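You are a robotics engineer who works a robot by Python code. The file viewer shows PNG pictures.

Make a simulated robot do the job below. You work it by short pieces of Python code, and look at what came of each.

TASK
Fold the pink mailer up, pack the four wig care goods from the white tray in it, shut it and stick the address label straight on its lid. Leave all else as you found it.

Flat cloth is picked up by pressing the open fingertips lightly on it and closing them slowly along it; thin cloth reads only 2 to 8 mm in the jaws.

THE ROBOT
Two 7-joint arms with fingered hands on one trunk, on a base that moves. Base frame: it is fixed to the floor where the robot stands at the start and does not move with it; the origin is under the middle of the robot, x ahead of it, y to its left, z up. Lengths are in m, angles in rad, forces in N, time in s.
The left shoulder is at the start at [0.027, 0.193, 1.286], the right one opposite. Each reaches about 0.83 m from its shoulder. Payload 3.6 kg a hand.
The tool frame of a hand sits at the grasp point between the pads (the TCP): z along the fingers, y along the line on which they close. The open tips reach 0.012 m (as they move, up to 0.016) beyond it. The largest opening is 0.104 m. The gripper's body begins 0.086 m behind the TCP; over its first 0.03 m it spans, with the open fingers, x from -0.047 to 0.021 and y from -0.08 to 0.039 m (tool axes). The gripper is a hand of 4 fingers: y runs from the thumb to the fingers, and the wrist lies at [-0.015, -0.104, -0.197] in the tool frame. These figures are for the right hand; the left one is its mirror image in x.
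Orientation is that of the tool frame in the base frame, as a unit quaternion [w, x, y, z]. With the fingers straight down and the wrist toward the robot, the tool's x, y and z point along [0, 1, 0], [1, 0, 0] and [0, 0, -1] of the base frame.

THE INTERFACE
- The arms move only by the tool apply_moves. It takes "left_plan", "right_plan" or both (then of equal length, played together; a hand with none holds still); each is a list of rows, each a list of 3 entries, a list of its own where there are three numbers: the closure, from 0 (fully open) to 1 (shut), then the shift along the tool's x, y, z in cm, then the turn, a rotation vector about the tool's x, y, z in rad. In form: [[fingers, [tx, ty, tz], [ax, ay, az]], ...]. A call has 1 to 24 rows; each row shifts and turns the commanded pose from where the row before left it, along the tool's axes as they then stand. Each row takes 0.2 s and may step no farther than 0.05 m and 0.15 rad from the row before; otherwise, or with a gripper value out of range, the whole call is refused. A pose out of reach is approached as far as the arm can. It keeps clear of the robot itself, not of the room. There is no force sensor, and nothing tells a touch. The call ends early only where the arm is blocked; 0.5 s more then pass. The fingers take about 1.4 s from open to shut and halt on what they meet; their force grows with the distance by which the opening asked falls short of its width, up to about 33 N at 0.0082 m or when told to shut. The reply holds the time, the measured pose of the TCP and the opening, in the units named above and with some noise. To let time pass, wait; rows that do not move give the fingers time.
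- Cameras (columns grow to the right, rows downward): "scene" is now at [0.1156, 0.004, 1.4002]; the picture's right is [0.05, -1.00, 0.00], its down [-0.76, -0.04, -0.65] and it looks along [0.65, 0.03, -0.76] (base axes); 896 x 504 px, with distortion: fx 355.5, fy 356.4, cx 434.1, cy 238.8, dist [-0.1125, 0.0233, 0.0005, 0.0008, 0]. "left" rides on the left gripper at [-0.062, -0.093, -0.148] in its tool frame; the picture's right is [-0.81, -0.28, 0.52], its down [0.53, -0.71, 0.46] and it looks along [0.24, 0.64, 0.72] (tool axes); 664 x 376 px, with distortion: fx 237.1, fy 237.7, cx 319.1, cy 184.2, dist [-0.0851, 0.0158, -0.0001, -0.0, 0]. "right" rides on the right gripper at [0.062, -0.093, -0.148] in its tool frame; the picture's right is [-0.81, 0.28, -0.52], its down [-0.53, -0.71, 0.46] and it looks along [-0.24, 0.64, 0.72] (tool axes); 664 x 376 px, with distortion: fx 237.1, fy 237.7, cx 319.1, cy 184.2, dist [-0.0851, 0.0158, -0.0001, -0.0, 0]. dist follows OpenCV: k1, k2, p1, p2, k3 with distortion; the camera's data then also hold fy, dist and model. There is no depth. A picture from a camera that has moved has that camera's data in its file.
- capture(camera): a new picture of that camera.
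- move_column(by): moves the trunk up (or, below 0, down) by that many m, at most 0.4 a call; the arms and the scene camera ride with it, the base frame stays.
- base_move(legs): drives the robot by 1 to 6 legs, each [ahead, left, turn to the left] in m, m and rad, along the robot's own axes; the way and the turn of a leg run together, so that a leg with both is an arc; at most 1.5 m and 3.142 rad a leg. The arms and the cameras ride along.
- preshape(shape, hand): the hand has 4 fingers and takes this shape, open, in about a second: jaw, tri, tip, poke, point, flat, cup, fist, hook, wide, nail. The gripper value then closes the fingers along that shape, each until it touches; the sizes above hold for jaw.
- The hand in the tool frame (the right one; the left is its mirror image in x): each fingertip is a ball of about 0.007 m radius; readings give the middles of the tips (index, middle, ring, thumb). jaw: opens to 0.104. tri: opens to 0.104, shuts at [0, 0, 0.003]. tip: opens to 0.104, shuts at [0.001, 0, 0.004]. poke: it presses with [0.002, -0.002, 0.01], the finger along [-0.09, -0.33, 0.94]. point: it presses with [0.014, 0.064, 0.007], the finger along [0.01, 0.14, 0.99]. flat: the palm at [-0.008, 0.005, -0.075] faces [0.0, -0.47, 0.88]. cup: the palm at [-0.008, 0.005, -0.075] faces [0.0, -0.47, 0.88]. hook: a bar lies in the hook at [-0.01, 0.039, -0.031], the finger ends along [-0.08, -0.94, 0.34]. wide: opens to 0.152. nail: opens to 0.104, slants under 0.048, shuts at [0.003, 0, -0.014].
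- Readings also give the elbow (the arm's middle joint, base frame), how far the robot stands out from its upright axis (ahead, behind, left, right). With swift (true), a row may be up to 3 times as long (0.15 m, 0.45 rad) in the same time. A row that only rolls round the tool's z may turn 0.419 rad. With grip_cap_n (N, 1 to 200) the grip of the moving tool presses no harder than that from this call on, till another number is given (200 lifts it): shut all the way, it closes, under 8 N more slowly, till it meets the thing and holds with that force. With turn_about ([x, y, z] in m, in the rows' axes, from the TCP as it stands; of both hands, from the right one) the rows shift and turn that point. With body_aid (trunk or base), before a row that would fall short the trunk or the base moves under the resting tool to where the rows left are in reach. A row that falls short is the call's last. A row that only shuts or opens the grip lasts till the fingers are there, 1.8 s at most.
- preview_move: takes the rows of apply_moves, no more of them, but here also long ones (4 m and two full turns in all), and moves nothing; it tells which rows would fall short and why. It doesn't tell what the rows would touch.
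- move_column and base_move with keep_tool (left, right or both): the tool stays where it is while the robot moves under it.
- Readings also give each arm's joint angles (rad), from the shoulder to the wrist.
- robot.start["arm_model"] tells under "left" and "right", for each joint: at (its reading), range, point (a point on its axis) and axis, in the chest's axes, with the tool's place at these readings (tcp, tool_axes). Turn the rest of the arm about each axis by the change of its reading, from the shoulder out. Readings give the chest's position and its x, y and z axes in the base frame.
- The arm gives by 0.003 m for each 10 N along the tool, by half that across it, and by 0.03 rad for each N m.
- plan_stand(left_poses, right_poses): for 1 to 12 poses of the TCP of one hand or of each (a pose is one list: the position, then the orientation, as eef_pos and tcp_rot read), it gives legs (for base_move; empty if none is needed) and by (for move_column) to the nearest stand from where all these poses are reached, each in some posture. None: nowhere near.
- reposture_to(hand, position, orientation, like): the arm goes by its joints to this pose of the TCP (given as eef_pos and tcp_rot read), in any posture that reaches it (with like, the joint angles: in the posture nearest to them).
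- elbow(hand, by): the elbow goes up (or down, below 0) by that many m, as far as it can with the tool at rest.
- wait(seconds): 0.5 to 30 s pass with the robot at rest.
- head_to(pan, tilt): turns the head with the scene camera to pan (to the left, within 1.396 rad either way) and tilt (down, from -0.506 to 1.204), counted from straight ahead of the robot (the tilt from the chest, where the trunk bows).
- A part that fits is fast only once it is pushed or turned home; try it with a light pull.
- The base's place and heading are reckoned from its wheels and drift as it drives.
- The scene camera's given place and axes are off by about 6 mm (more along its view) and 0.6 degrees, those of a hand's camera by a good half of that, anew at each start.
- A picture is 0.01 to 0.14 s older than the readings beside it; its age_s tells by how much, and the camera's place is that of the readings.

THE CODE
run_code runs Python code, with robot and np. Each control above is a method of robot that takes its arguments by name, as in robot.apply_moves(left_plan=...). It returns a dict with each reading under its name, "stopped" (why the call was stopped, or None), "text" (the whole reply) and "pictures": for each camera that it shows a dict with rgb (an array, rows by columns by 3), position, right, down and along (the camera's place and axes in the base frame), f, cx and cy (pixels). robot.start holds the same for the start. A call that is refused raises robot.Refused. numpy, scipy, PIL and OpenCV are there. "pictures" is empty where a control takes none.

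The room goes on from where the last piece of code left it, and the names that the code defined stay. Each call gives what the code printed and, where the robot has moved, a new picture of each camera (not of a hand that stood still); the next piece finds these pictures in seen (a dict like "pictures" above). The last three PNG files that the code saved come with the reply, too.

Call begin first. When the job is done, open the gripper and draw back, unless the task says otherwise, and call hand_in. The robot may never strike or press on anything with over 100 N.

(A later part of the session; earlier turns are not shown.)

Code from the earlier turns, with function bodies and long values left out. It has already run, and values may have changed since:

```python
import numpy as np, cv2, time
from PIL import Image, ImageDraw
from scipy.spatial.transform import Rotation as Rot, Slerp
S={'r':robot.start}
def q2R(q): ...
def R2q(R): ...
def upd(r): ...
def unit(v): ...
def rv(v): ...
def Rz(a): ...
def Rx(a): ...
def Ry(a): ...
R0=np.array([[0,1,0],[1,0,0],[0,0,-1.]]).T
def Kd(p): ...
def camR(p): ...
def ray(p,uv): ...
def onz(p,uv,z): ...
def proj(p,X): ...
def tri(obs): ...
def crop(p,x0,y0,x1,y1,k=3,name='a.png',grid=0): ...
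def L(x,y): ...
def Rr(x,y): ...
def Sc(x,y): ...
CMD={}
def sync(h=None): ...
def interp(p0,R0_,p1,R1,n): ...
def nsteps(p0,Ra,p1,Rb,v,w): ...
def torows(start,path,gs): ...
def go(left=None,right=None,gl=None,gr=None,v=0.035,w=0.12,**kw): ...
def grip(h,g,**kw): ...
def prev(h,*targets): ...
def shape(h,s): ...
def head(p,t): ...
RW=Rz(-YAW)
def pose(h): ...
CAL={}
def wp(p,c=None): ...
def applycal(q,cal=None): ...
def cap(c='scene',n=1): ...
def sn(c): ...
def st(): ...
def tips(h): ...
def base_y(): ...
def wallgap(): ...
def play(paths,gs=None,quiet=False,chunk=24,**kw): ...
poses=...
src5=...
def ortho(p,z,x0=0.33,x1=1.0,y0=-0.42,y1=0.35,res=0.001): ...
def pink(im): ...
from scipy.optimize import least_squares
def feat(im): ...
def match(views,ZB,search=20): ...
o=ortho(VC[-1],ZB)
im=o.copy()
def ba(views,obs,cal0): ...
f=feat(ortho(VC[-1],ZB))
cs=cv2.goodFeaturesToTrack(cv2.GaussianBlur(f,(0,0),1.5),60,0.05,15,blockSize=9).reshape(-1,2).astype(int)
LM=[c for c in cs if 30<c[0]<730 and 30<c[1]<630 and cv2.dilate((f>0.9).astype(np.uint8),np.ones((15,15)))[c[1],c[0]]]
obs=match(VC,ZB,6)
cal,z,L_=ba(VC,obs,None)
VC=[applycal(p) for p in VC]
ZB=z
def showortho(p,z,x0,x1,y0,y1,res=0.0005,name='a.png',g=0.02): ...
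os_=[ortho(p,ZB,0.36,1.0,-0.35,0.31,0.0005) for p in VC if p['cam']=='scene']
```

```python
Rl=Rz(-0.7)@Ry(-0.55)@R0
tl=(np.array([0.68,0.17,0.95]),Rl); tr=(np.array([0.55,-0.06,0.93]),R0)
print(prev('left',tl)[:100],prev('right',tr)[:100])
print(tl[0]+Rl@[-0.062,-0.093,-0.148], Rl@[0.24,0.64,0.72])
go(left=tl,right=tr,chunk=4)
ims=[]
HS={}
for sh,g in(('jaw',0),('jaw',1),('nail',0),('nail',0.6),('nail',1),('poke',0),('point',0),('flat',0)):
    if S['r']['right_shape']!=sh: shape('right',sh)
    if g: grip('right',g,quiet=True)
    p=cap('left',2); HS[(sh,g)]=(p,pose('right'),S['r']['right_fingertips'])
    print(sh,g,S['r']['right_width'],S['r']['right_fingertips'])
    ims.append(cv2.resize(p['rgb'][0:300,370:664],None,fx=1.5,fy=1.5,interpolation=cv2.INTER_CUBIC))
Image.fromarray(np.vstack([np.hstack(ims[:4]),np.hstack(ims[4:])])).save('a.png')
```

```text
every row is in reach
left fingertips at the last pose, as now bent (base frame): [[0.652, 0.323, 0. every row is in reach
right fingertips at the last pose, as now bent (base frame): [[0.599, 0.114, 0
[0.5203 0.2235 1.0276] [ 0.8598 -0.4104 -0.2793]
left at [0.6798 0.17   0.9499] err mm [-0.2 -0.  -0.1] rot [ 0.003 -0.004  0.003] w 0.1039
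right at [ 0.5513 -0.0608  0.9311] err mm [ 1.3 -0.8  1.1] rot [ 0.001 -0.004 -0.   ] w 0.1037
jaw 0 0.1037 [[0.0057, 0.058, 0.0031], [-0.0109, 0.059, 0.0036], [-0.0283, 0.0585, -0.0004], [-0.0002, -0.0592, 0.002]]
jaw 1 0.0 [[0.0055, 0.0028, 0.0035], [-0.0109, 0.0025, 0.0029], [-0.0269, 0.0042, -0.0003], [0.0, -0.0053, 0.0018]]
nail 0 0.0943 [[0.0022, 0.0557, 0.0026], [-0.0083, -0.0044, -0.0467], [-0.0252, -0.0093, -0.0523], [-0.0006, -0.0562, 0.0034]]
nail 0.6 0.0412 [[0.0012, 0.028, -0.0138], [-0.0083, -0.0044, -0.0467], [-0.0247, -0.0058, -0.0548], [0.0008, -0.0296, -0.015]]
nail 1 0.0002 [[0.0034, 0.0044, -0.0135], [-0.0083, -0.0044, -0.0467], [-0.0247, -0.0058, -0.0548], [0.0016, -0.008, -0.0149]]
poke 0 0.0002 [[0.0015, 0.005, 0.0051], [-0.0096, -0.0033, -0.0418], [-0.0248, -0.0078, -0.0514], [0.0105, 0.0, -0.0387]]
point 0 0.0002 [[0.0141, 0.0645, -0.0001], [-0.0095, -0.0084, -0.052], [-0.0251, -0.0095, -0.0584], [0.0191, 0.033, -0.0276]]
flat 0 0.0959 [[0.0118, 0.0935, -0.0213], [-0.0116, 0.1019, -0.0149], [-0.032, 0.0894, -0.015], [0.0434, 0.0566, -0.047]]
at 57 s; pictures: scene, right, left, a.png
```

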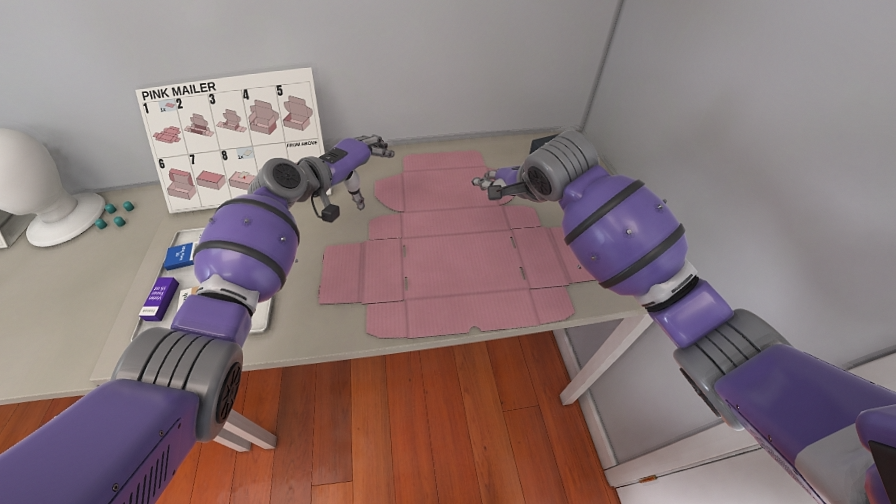

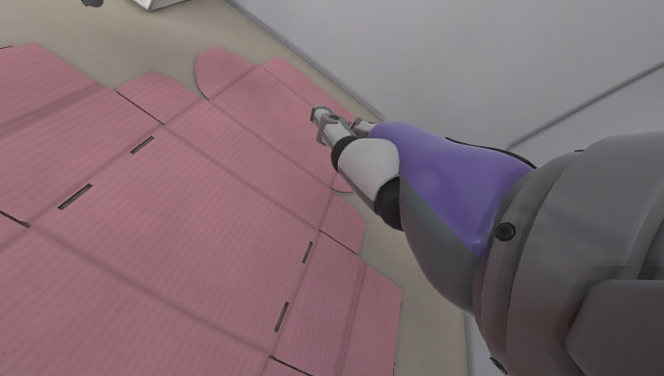

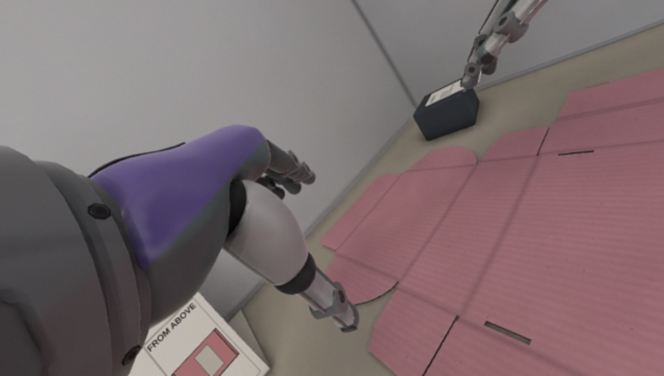

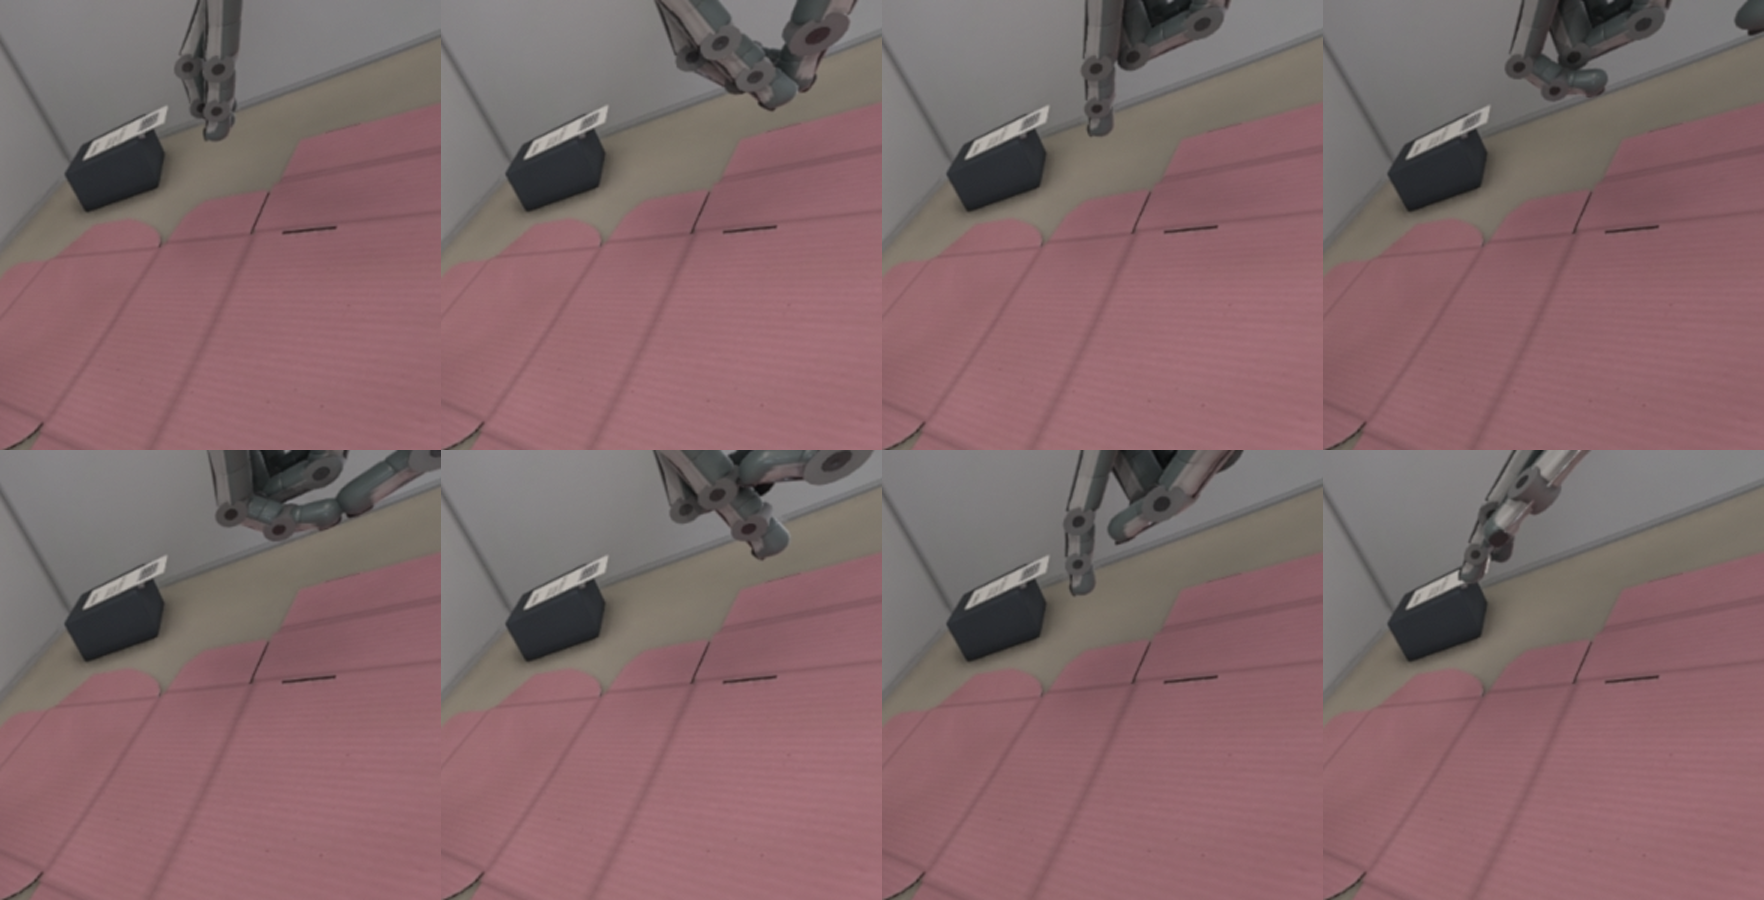

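```python
src6=r'''
def undist_view(p,target,fov=0.6,size=500,up=(0,0,1)):
    o=p['position']; a=unit(np.array(target)-o); r=unit(np.cross(a,up)); d=np.cross(a,r)
    t=np.tan(fov/2); g=np.linspace(-t,t,size); U,V_=np.meshgrid(g,g)
    Pw=(a+U[...,None]*r+V_[...,None]*d).reshape(-1,3)
    return samp(p,Pw+o,(size,size))
def samp(p,Pw,shape_):
    c=(Pw.reshape(-1,3)-p['position'])@camR(p); zz=np.maximum(c[:,2],1e-3); a=c[:,0]/zz; b=c[:,1]/zz; r2=a*a+b*b
    k1,k2,p1,p2,_=p['dist']; f=1+k1*r2+k2*r2*r2
    u=p['f']*(a*f+2*p1*a*b+p2*(r2+2*a*a))+p['cx']; v=p['fy']*(b*f+p1*(r2+2*b*b)+2*p2*a*b)+p['cy']
    u[(c[:,2]<0.01)|(r2>4.5)]=-100
    return cv2.remap(p['rgb'],u.reshape(shape_).astype(np.float32),v.reshape(shape_).astype(np.float32),cv2.INTER_CUBIC)
def planeview(p,o,eu,ev,u0,u1,v0,v1,res=0.0004,g=0.02):
    us=np.arange(u0,u1,res); vs=np.arange(v0,v1,res); U,V_=np.meshgrid(us,vs)
    im=samp(p,np.array(o)+U[...,None]*np.array(eu)+V_[...,None]*np.array(ev),U.shape)
    im=(255*(im/255.)**0.75).astype(np.uint8)
    for u in np.arange(np.ceil(u0/g)*g,u1,g):
        for v in np.arange(np.ceil(v0/g)*g,v1,g):
            cv2.circle(im,(int(round((u-u0)/res)),int(round((v-v0)/res))),3 if abs(u)+abs(v)<1e-6 else 1,(255,255,0),-1)
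    return im
'''
open('h6.py','w').write(src6); exec(src6)
Rl=Rz(-0.85)@Ry(-0.95)@R0
tl=(np.array([0.66,0.10,0.97]),Rl); tr=(np.array([0.52,-0.06,0.90]),R0)
print(prev('left',tl)[:100],prev('right',tr)[:100])
go(left=tl,right=tr,chunk=4)
ims=[]
for sh,g in(('jaw',0),('jaw',1),('nail',0.6),('nail',1),('poke',0),('point',0),('flat',0),('hook',0)):
    if S['r']['right_shape']!=sh: shape('right',sh)
    if g: grip('right',g,quiet=True)
    p=cap('left',2); HS[(sh,g)]=(p,pose('right'),S['r']['right_fingertips'])
    pp,R=pose('right')
    ims.append(planeview(p,pp,-R[:,1],R[:,2],-0.11,0.09,-0.16,0.03,0.00045))
Image.fromarray(np.vstack([np.hstack(ims[:4]),np.hstack(ims[4:])])).save('a.png')
```

```text
every row is in reach
left fingertips at the last pose, as now bent (base frame): [[0.635, 0.252, 1. every row is in reach
right fingertips at the last pose, as now bent (base frame): [[0.604, 0.121, 0
left at [0.6593 0.0995 0.9691] err mm [-0.7 -0.5 -0.9] rot [-0.006 -0.007  0.005] w 0.1039
right at [ 0.5205 -0.0618  0.8998] err mm [ 0.5 -1.8 -0.2] rot [-0.002 -0.004  0.001] w 0.0002
at 74 s; pictures: scene, right, left, a.png
```

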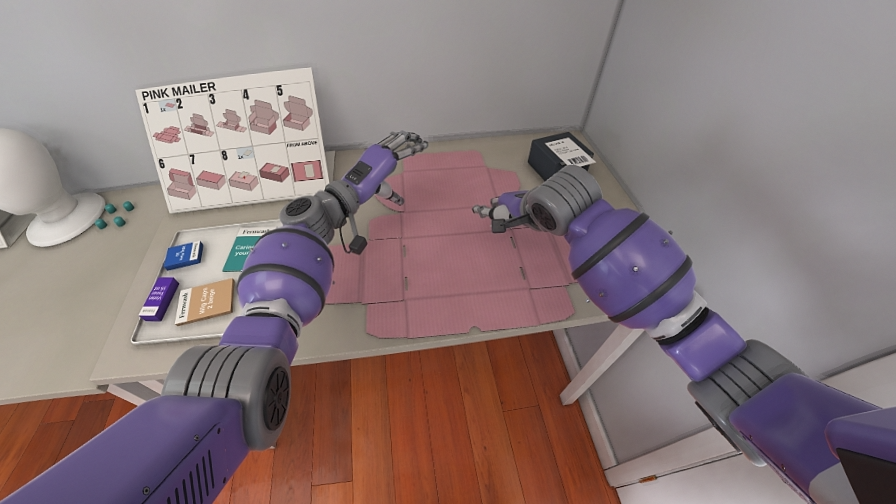

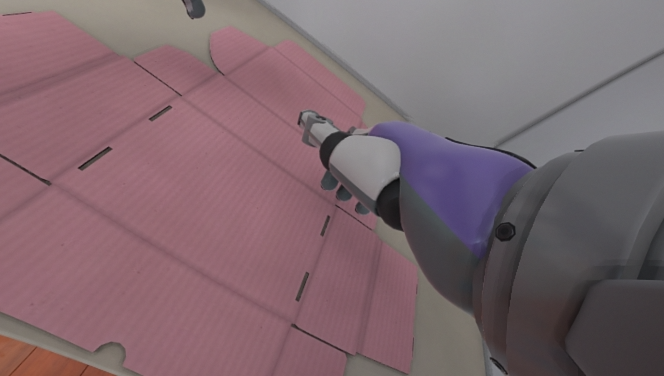

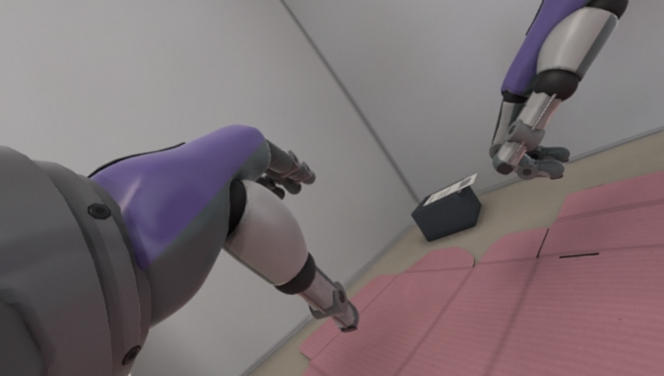

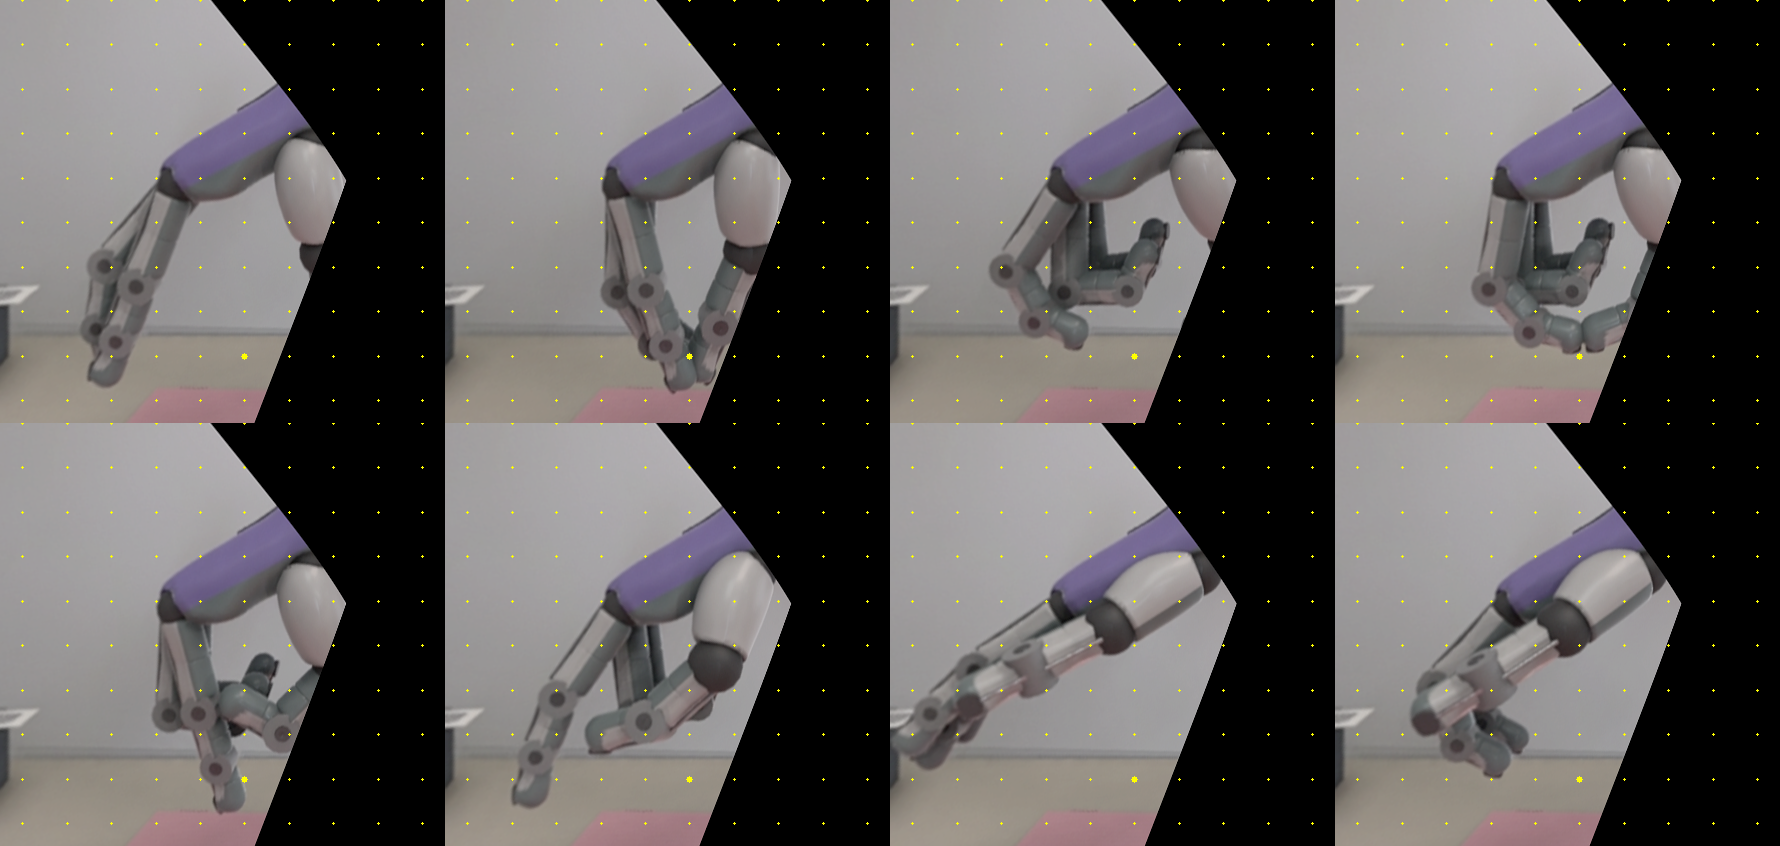

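```python
shape('right','jaw')
go(left=([0.56,0.16,0.93],R0),right=([0.56,-0.14,0.93],R0),chunk=4)
def settle(hs,n=2):
    # correct the command so that the measured pose meets it (free air only)
    for h in hs:
        ps=[]
        for i in range(n):
            upd(robot.wait(seconds=0.5)); ps.append(pose(h))
        CMD[h]=(np.mean([p for p,R in ps],0),Rot.from_matrix([R for p,R in ps]).mean().as_matrix())
settle(['left','right'])
go(left=([0.56,0.16,0.82],R0),right=([0.56,-0.14,0.82],R0))
for z in np.arange(0.816,0.8055,-0.0015):
    go(left=([0.56,0.16,z],R0),right=([0.56,-0.14,z],R0),quiet=True)
    print(round(z,4),[ (round((pose(h)[0][2]-z)*1000,1),(tips(h)[:,2]).round(4),S['r'][h+'_width']) for h in('left','right')])
```

```text
left at [0.5606 0.1619 0.9307] err mm [0.6 1.9 0.7] rot [ 0.002 -0.003  0.004] w 0.1039
right at [ 0.5601 -0.1403  0.9307] err mm [ 0.1 -0.3  0.7] rot [-0.002 -0.004  0.001] w 0.0979
left at [0.5621 0.1578 0.8198] err mm [ 2.1 -2.2 -0.2] rot [0.004 0.005 0.002] w 0.1039
right at [ 0.5587 -0.14    0.8178] err mm [-1.3 -0.  -2.2] rot [-0.    -0.    -0.006] w 0.0979
0.816 [(np.float64(0.0), array([0.8126, 0.8121, 0.8159, 0.8143]), 0.1038), (np.float64(-1.0), array([0.811 , 0.8121, 0.8154, 0.8133]), 0.0979)]
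0.8145 [(np.float64(0.0), array([0.8112, 0.8102, 0.8145, 0.8126]), 0.1039), (np.float64(0.1), array([0.8106, 0.8116, 0.815 , 0.8129]), 0.0979)]
0.813 [(np.float64(1.7), array([0.8116, 0.8112, 0.815 , 0.8127]), 0.1034), (np.float64(0.1), array([0.8095, 0.8105, 0.8139, 0.811 ]), 0.0979)]
0.8115 [(np.float64(3.0), array([0.8117, 0.8115, 0.8151, 0.8122]), 0.1038), (np.float64(1.1), array([0.8091, 0.81  , 0.8136, 0.8103]), 0.0976)]
left at [0.5599 0.1568 0.8142] err mm [-0.1 -3.2  4.2] rot [ 0.005 -0.014 -0.   ] w 0.1037
0.81 [(np.float64(4.2), array([0.8119, 0.8114, 0.8152, 0.8114]), 0.1037), (np.float64(2.6), array([0.8094, 0.8106, 0.814 , 0.81  ]), 0.0978)]
left at [0.5594 0.1568 0.8144] err mm [-0.6 -3.2  5.9] rot [-0.001 -0.018 -0.003] w 0.1039
0.8085 [(np.float64(5.9), array([0.8124, 0.8118, 0.8156, 0.8113]), 0.1039), (np.float64(3.8), array([0.8094, 0.8106, 0.8139, 0.8088]), 0.0981)]
left at [0.5584 0.1585 0.8135] err mm [-1.6 -1.5  6.5] rot [-0.003 -0.02  -0.003] w 0.1036
right at [ 0.5597 -0.14    0.812 ] err mm [-0.3  0.   5. ] rot [ 0.001 -0.024 -0.003] w 0.0984
0.807 [(np.float64(6.5), array([0.8116, 0.812 , 0.8147, 0.8103]), 0.1036), (np.float64(5.0), array([0.8093, 0.8105, 0.8139, 0.8082]), 0.0984)]
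at 86 s; pictures: scene, right, left
```

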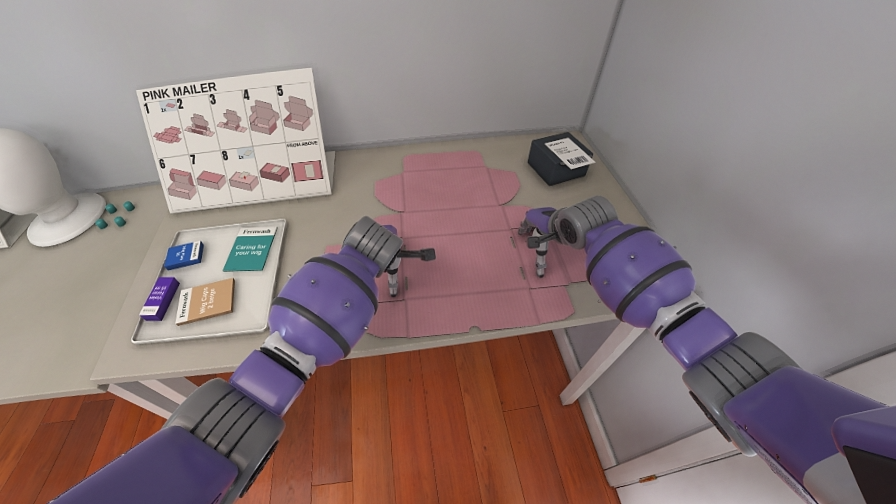

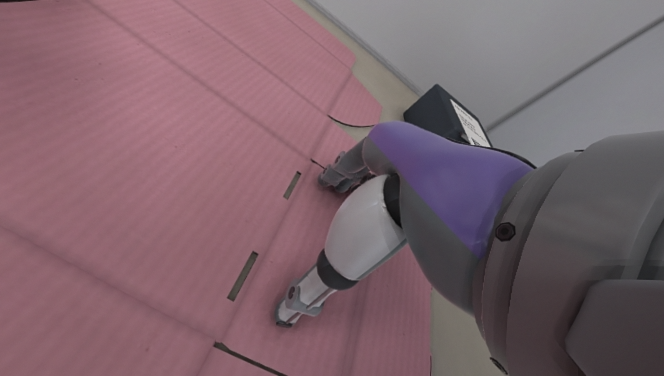

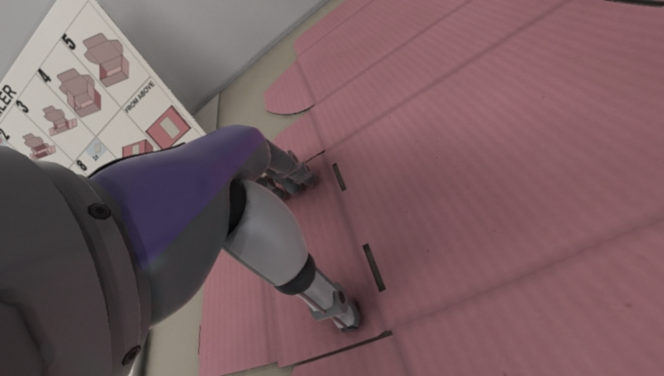

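```python
go(left=([0.56,0.16,0.8115],R0),right=([0.56,-0.14,0.810],R0))
def slide(hs,c,da,dt,n):
    c=np.array([c[0],c[1],0.]); dt=np.array([dt[0],dt[1],0.])
    return play({h:[(c+Rz(da*i/n)@(CMD[h][0]-c)+dt*i/n,Rz(da*i/n)@CMD[h][1]) for i in range(1,n+1)] for h in hs})
slide(['left','right'],(0.5586,0.0093),0.049,(-0.040,0.008),8)
go(left=(CMD['left'][0]+[0,0,0.03],None),right=(CMD['right'][0]+[0,0,0.03],None))
go(left=([0.52,0.33,0.95],R0),right=([0.50,-0.22,0.97],Rz(-0.2)@Ry(-0.3)@R0),chunk=3)
p=cap('scene',2); showortho(p,0.80,0.30,1.0,-0.35,0.40,0.0007)
```

```text
left at [0.5608 0.1586 0.8153] err mm [ 0.8 -1.4  3.8] rot [-0.002 -0.011 -0.   ] w 0.1037
right at [ 0.5598 -0.14    0.8139] err mm [-0.2 -0.   3.9] rot [ 0.    -0.02  -0.006] w 0.1031
left at [0.5142 0.1667 0.8146] err mm [ 1.6 -1.2  3.1] rot [ 0.003 -0.008 -0.008] w 0.1039
right at [ 0.5287 -0.133   0.8147] err mm [ 1.4 -1.3  4.7] rot [ 0.003 -0.013 -0.002] w 0.1031
left at [0.5126 0.1676 0.8413] err mm [-0.  -0.3 -0.2] rot [ 0.003  0.005 -0.005] w 0.104
right at [ 0.5274 -0.1305  0.8399] err mm [ 0.1  1.2 -0.1] rot [ 0.004  0.001 -0.002] w 0.1027
left at [0.52   0.329  0.9464] err mm [ 0.  -1.  -3.6] rot [ 0.     0.003 -0.003] w 0.104
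right at [ 0.4991 -0.2185  0.9687] err mm [-0.9  1.5 -1.3] rot [0.002 0.005 0.002] w 0.1033
at 92 s; pictures: scene, right, left, a.png
```

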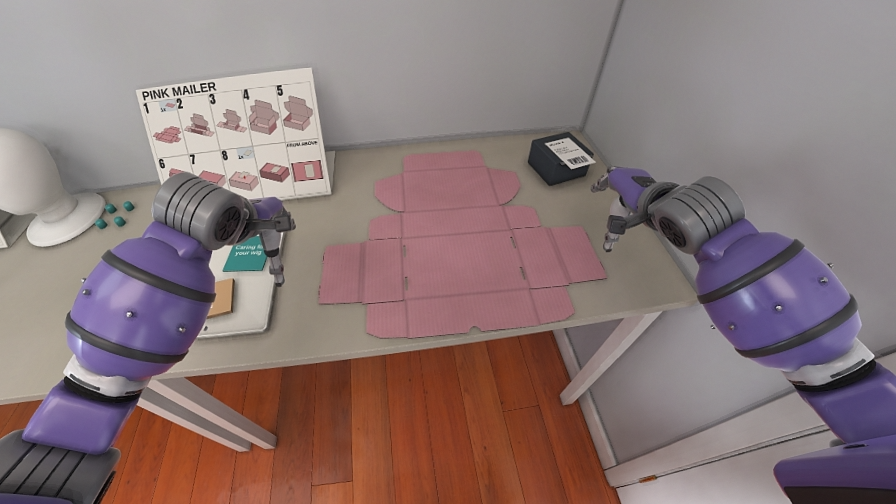

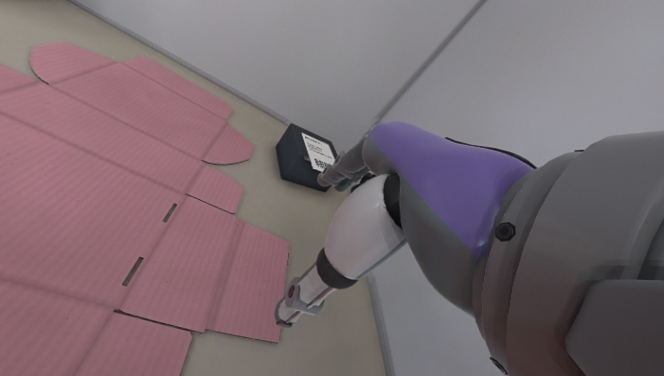

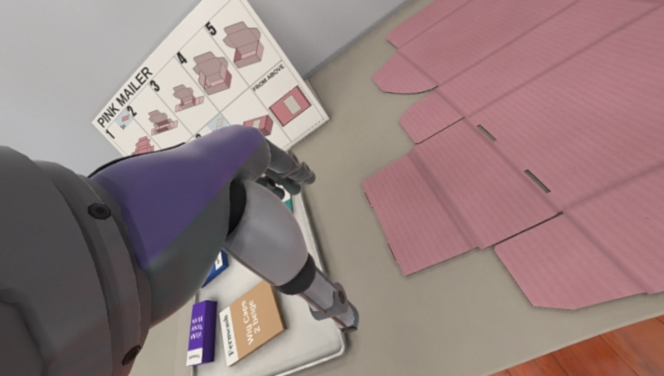

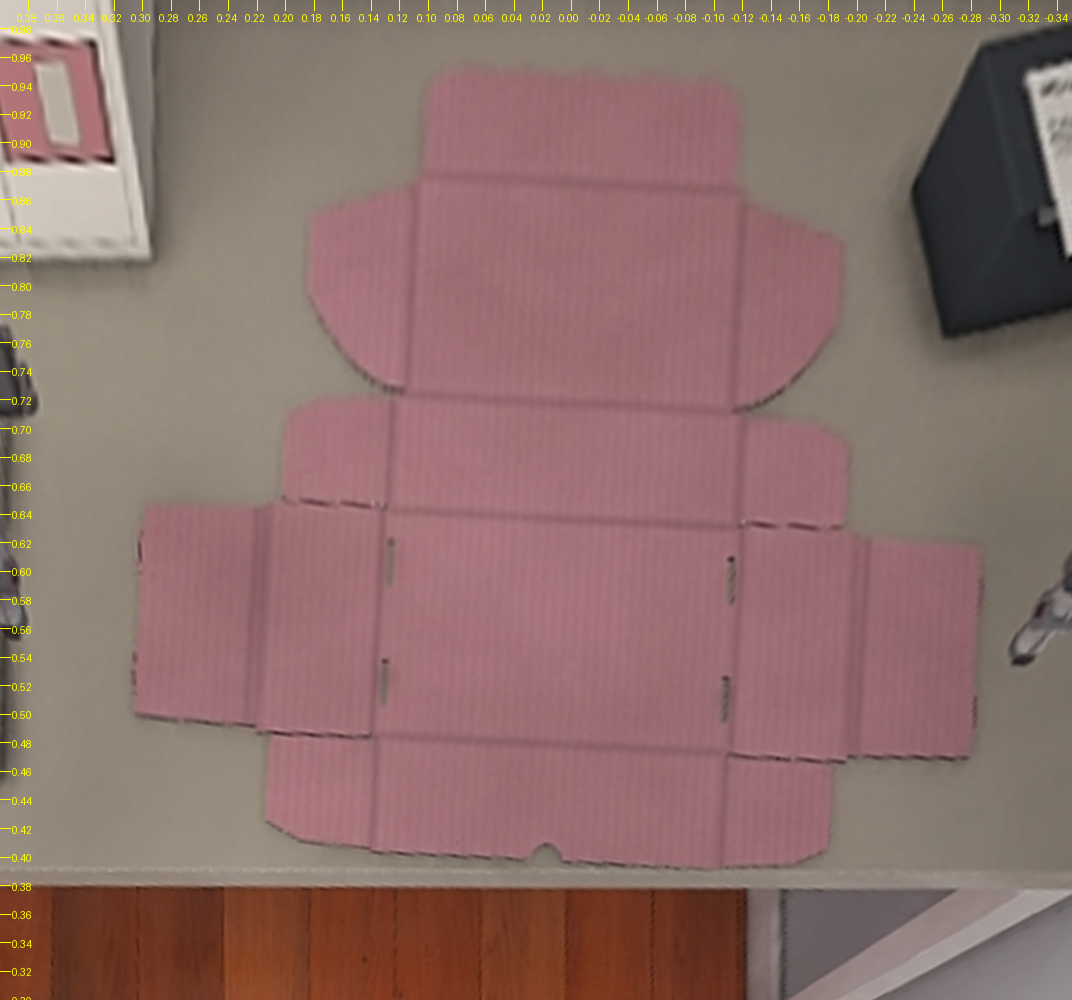

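```python
shape('left','flat'); shape('right','flat')
go(left=([0.47,0.16,0.90],R0),right=([0.47,-0.14,0.90],R0),chunk=4)
go(left=([0.47,0.16,0.802],R0),right=([0.47,-0.14,0.802],R0))
for z in np.arange(0.798,0.789,-0.002):
    go(left=([0.47,0.16,z],R0),right=([0.47,-0.14,z],R0),quiet=True)
    print(round(z,4),[ (round((pose(h)[0][2]-z)*1000,1),(tips(h)[:,2]).round(4)) for h in('left','right')])
```

```text
left at [0.4714 0.1583 0.9001] err mm [ 1.4 -1.7  0.1] rot [0.002 0.001 0.004] w 0.0002
right at [ 0.4679 -0.1398  0.8995] err mm [-2.1  0.2 -0.5] rot [ 0.004  0.005 -0.003] w 0.0
left at [0.4686 0.1577 0.8012] err mm [-1.4 -2.3 -0.8] rot [0.    0.003 0.001] w 0.0002
right at [ 0.4682 -0.1399  0.8028] err mm [-1.8  0.1  0.8] rot [ 0.005  0.004 -0.003] w 0.0
0.798 [(np.float64(-1.5), array([0.8179, 0.816 , 0.8205, 0.8436])), (np.float64(-1.1), array([0.8187, 0.8156, 0.8201, 0.8433]))]
0.796 [(np.float64(-0.8), array([0.8164, 0.8145, 0.819 , 0.8422])), (np.float64(0.2), array([0.8183, 0.8152, 0.8197, 0.8427]))]
0.794 [(np.float64(-0.3), array([0.8149, 0.813 , 0.8175, 0.8407])), (np.float64(-0.1), array([0.8163, 0.8129, 0.8174, 0.8404]))]
0.792 [(np.float64(0.0), array([0.8126, 0.8115, 0.816 , 0.8391])), (np.float64(0.2), array([0.8146, 0.8112, 0.8157, 0.8387]))]
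0.79 [(np.float64(-0.4), array([0.8103, 0.8095, 0.8137, 0.8368])), (np.float64(0.4), array([0.8153, 0.8104, 0.8139, 0.8369]))]
at 100 s; pictures: scene, right, left
```

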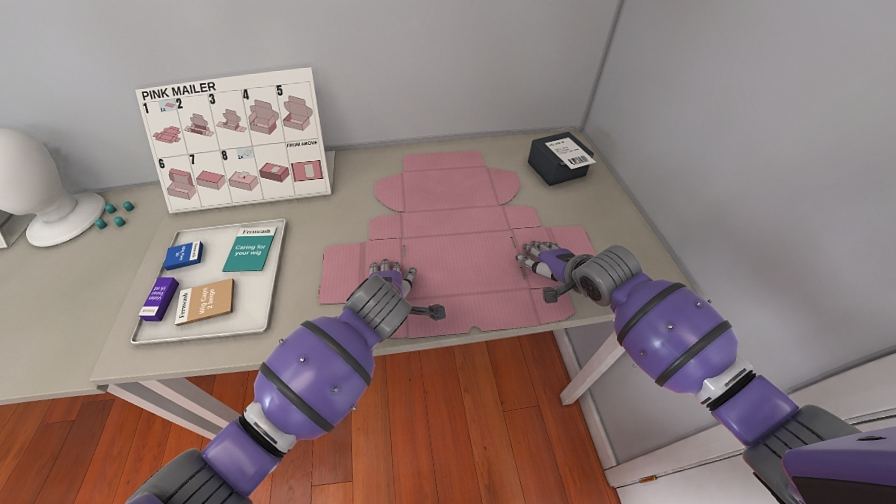

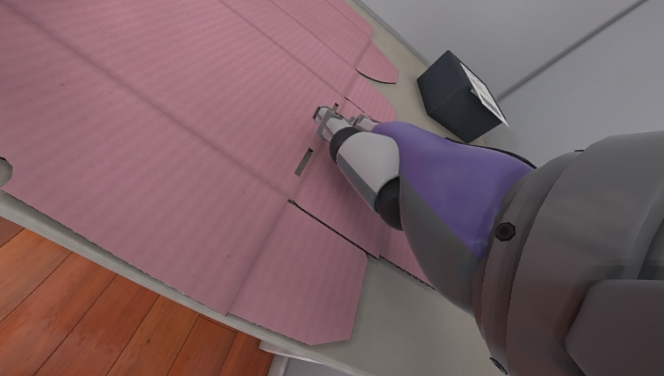

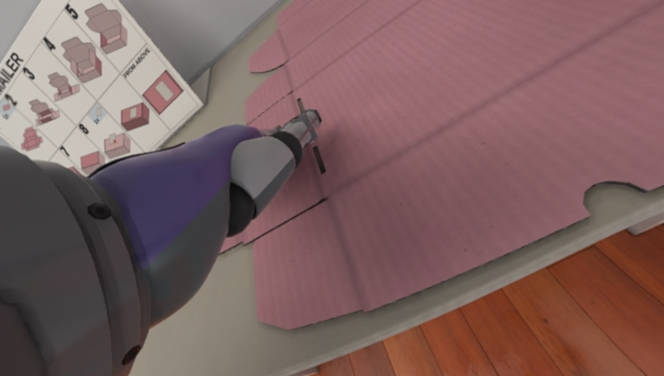

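```python
for z in (0.787,0.784):
    go(left=([0.47,0.16,z],R0),right=([0.47,-0.14,z],R0),quiet=True)
    print(round(z,4),[ (round((pose(h)[0][2]-z)*1000,1),(tips(h)[:,2]).round(4)) for h in('left','right')])
slide(['left','right'],(0.5586,0.0093),0.049,(-0.040,0.008),8)
print([ ((tips(h)[:,2]).round(4)) for h in('left','right')])
p=cap('scene',2); showortho(p,0.80,0.30,1.0,-0.35,0.40,0.0007)
```

```text
0.787 [(np.float64(0.8), array([0.8093, 0.8096, 0.8127, 0.8355])), (np.float64(1.7), array([0.8129, 0.8096, 0.8127, 0.8352]))]
0.784 [(np.float64(1.5), array([0.8092, 0.8077, 0.8108, 0.8333])), (np.float64(0.7), array([0.8099, 0.8068, 0.8096, 0.8319]))]
left at [0.4227 0.1627 0.7863] err mm [-0.  -0.8  2.3] rot [-0.    -0.013 -0.002] w 0.0002
right at [ 0.4379 -0.1353  0.7875] err mm [0.5 0.9 3.5] rot [-0.    -0.013 -0.008] w 0.0959
[array([0.8137, 0.8079, 0.8116, 0.8342]), array([0.8129, 0.8091, 0.8128, 0.8347])]
at 104 s; pictures: scene, right, left, a.png
```

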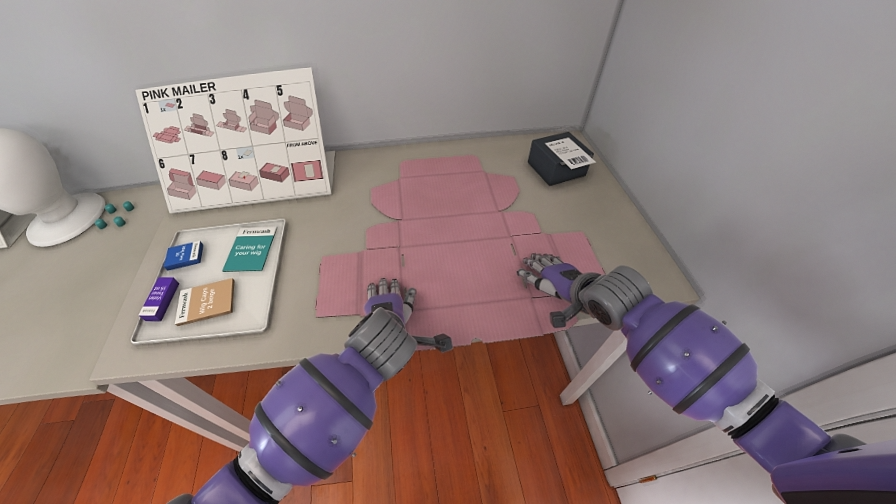

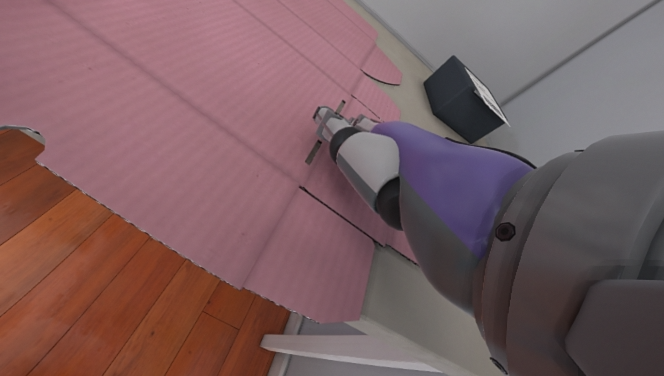

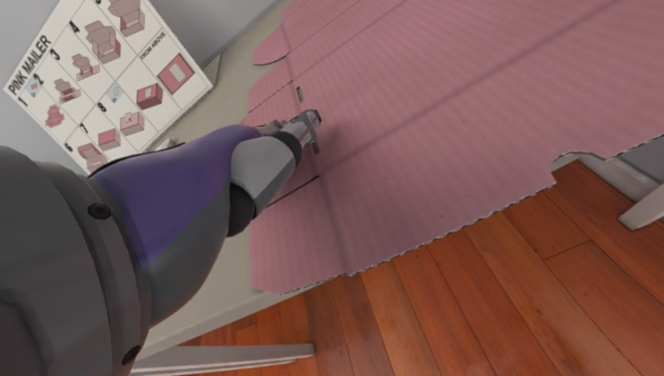

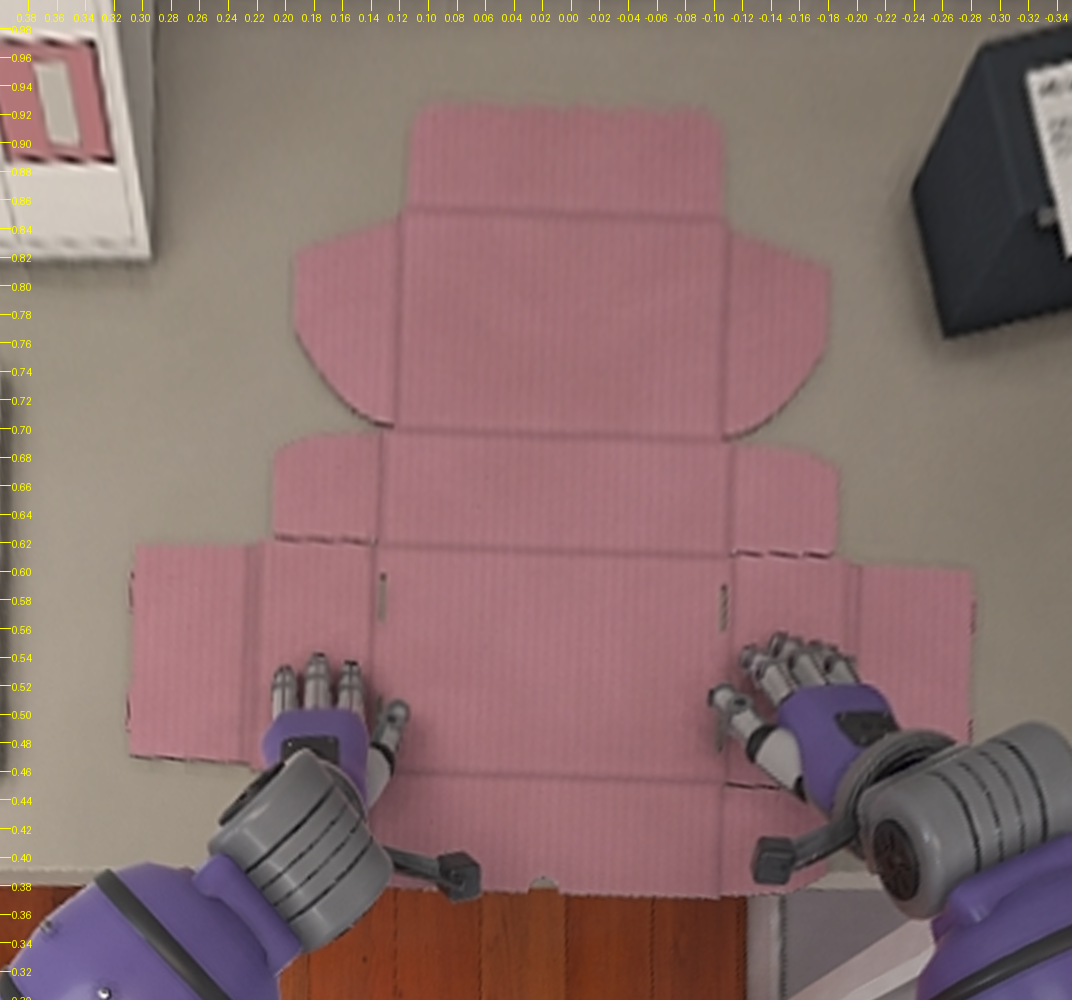

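```python
slide(['left','right'],(0.536,0.013),0.035,(-0.030,0.005),8)
go(left=(CMD['left'][0]+[0,0,0.04],None),right=(CMD['right'][0]+[0,0,0.04],None))
go(left=([0.46,0.33,0.95],R0),right=([0.46,-0.22,0.95],Rz(-0.2)@Ry(-0.3)@R0),chunk=3)
p=cap('scene',2); showortho(p,0.80,0.30,1.0,-0.35,0.40,0.0007)
```

```text
left at [0.3893 0.1648 0.7877] err mm [1.8 0.4 3.7] rot [ 0.007 -0.015 -0.006] w 0.0002
right at [ 0.4124 -0.1341  0.7872] err mm [-0.3  0.4  3.2] rot [ 0.009 -0.021 -0.006] w 0.0959
left at [0.3873 0.1638 0.8239] err mm [-0.3 -0.6 -0.1] rot [ 0.003  0.005 -0.004] w 0.0002
right at [ 0.4096 -0.1351  0.8234] err mm [-3.1 -0.5 -0.6] rot [ 0.008 -0.004 -0.006] w 0.0959
left at [0.4612 0.3307 0.9498] err mm [ 1.2  0.7 -0.2] rot [ 0.001  0.008 -0.003] w 0.0002
right at [ 0.4586 -0.2206  0.9491] err mm [-1.4 -0.6 -0.9] rot [ 0.01   0.002 -0.004] w 0.0959
at 110 s; pictures: scene, right, left, a.png
```

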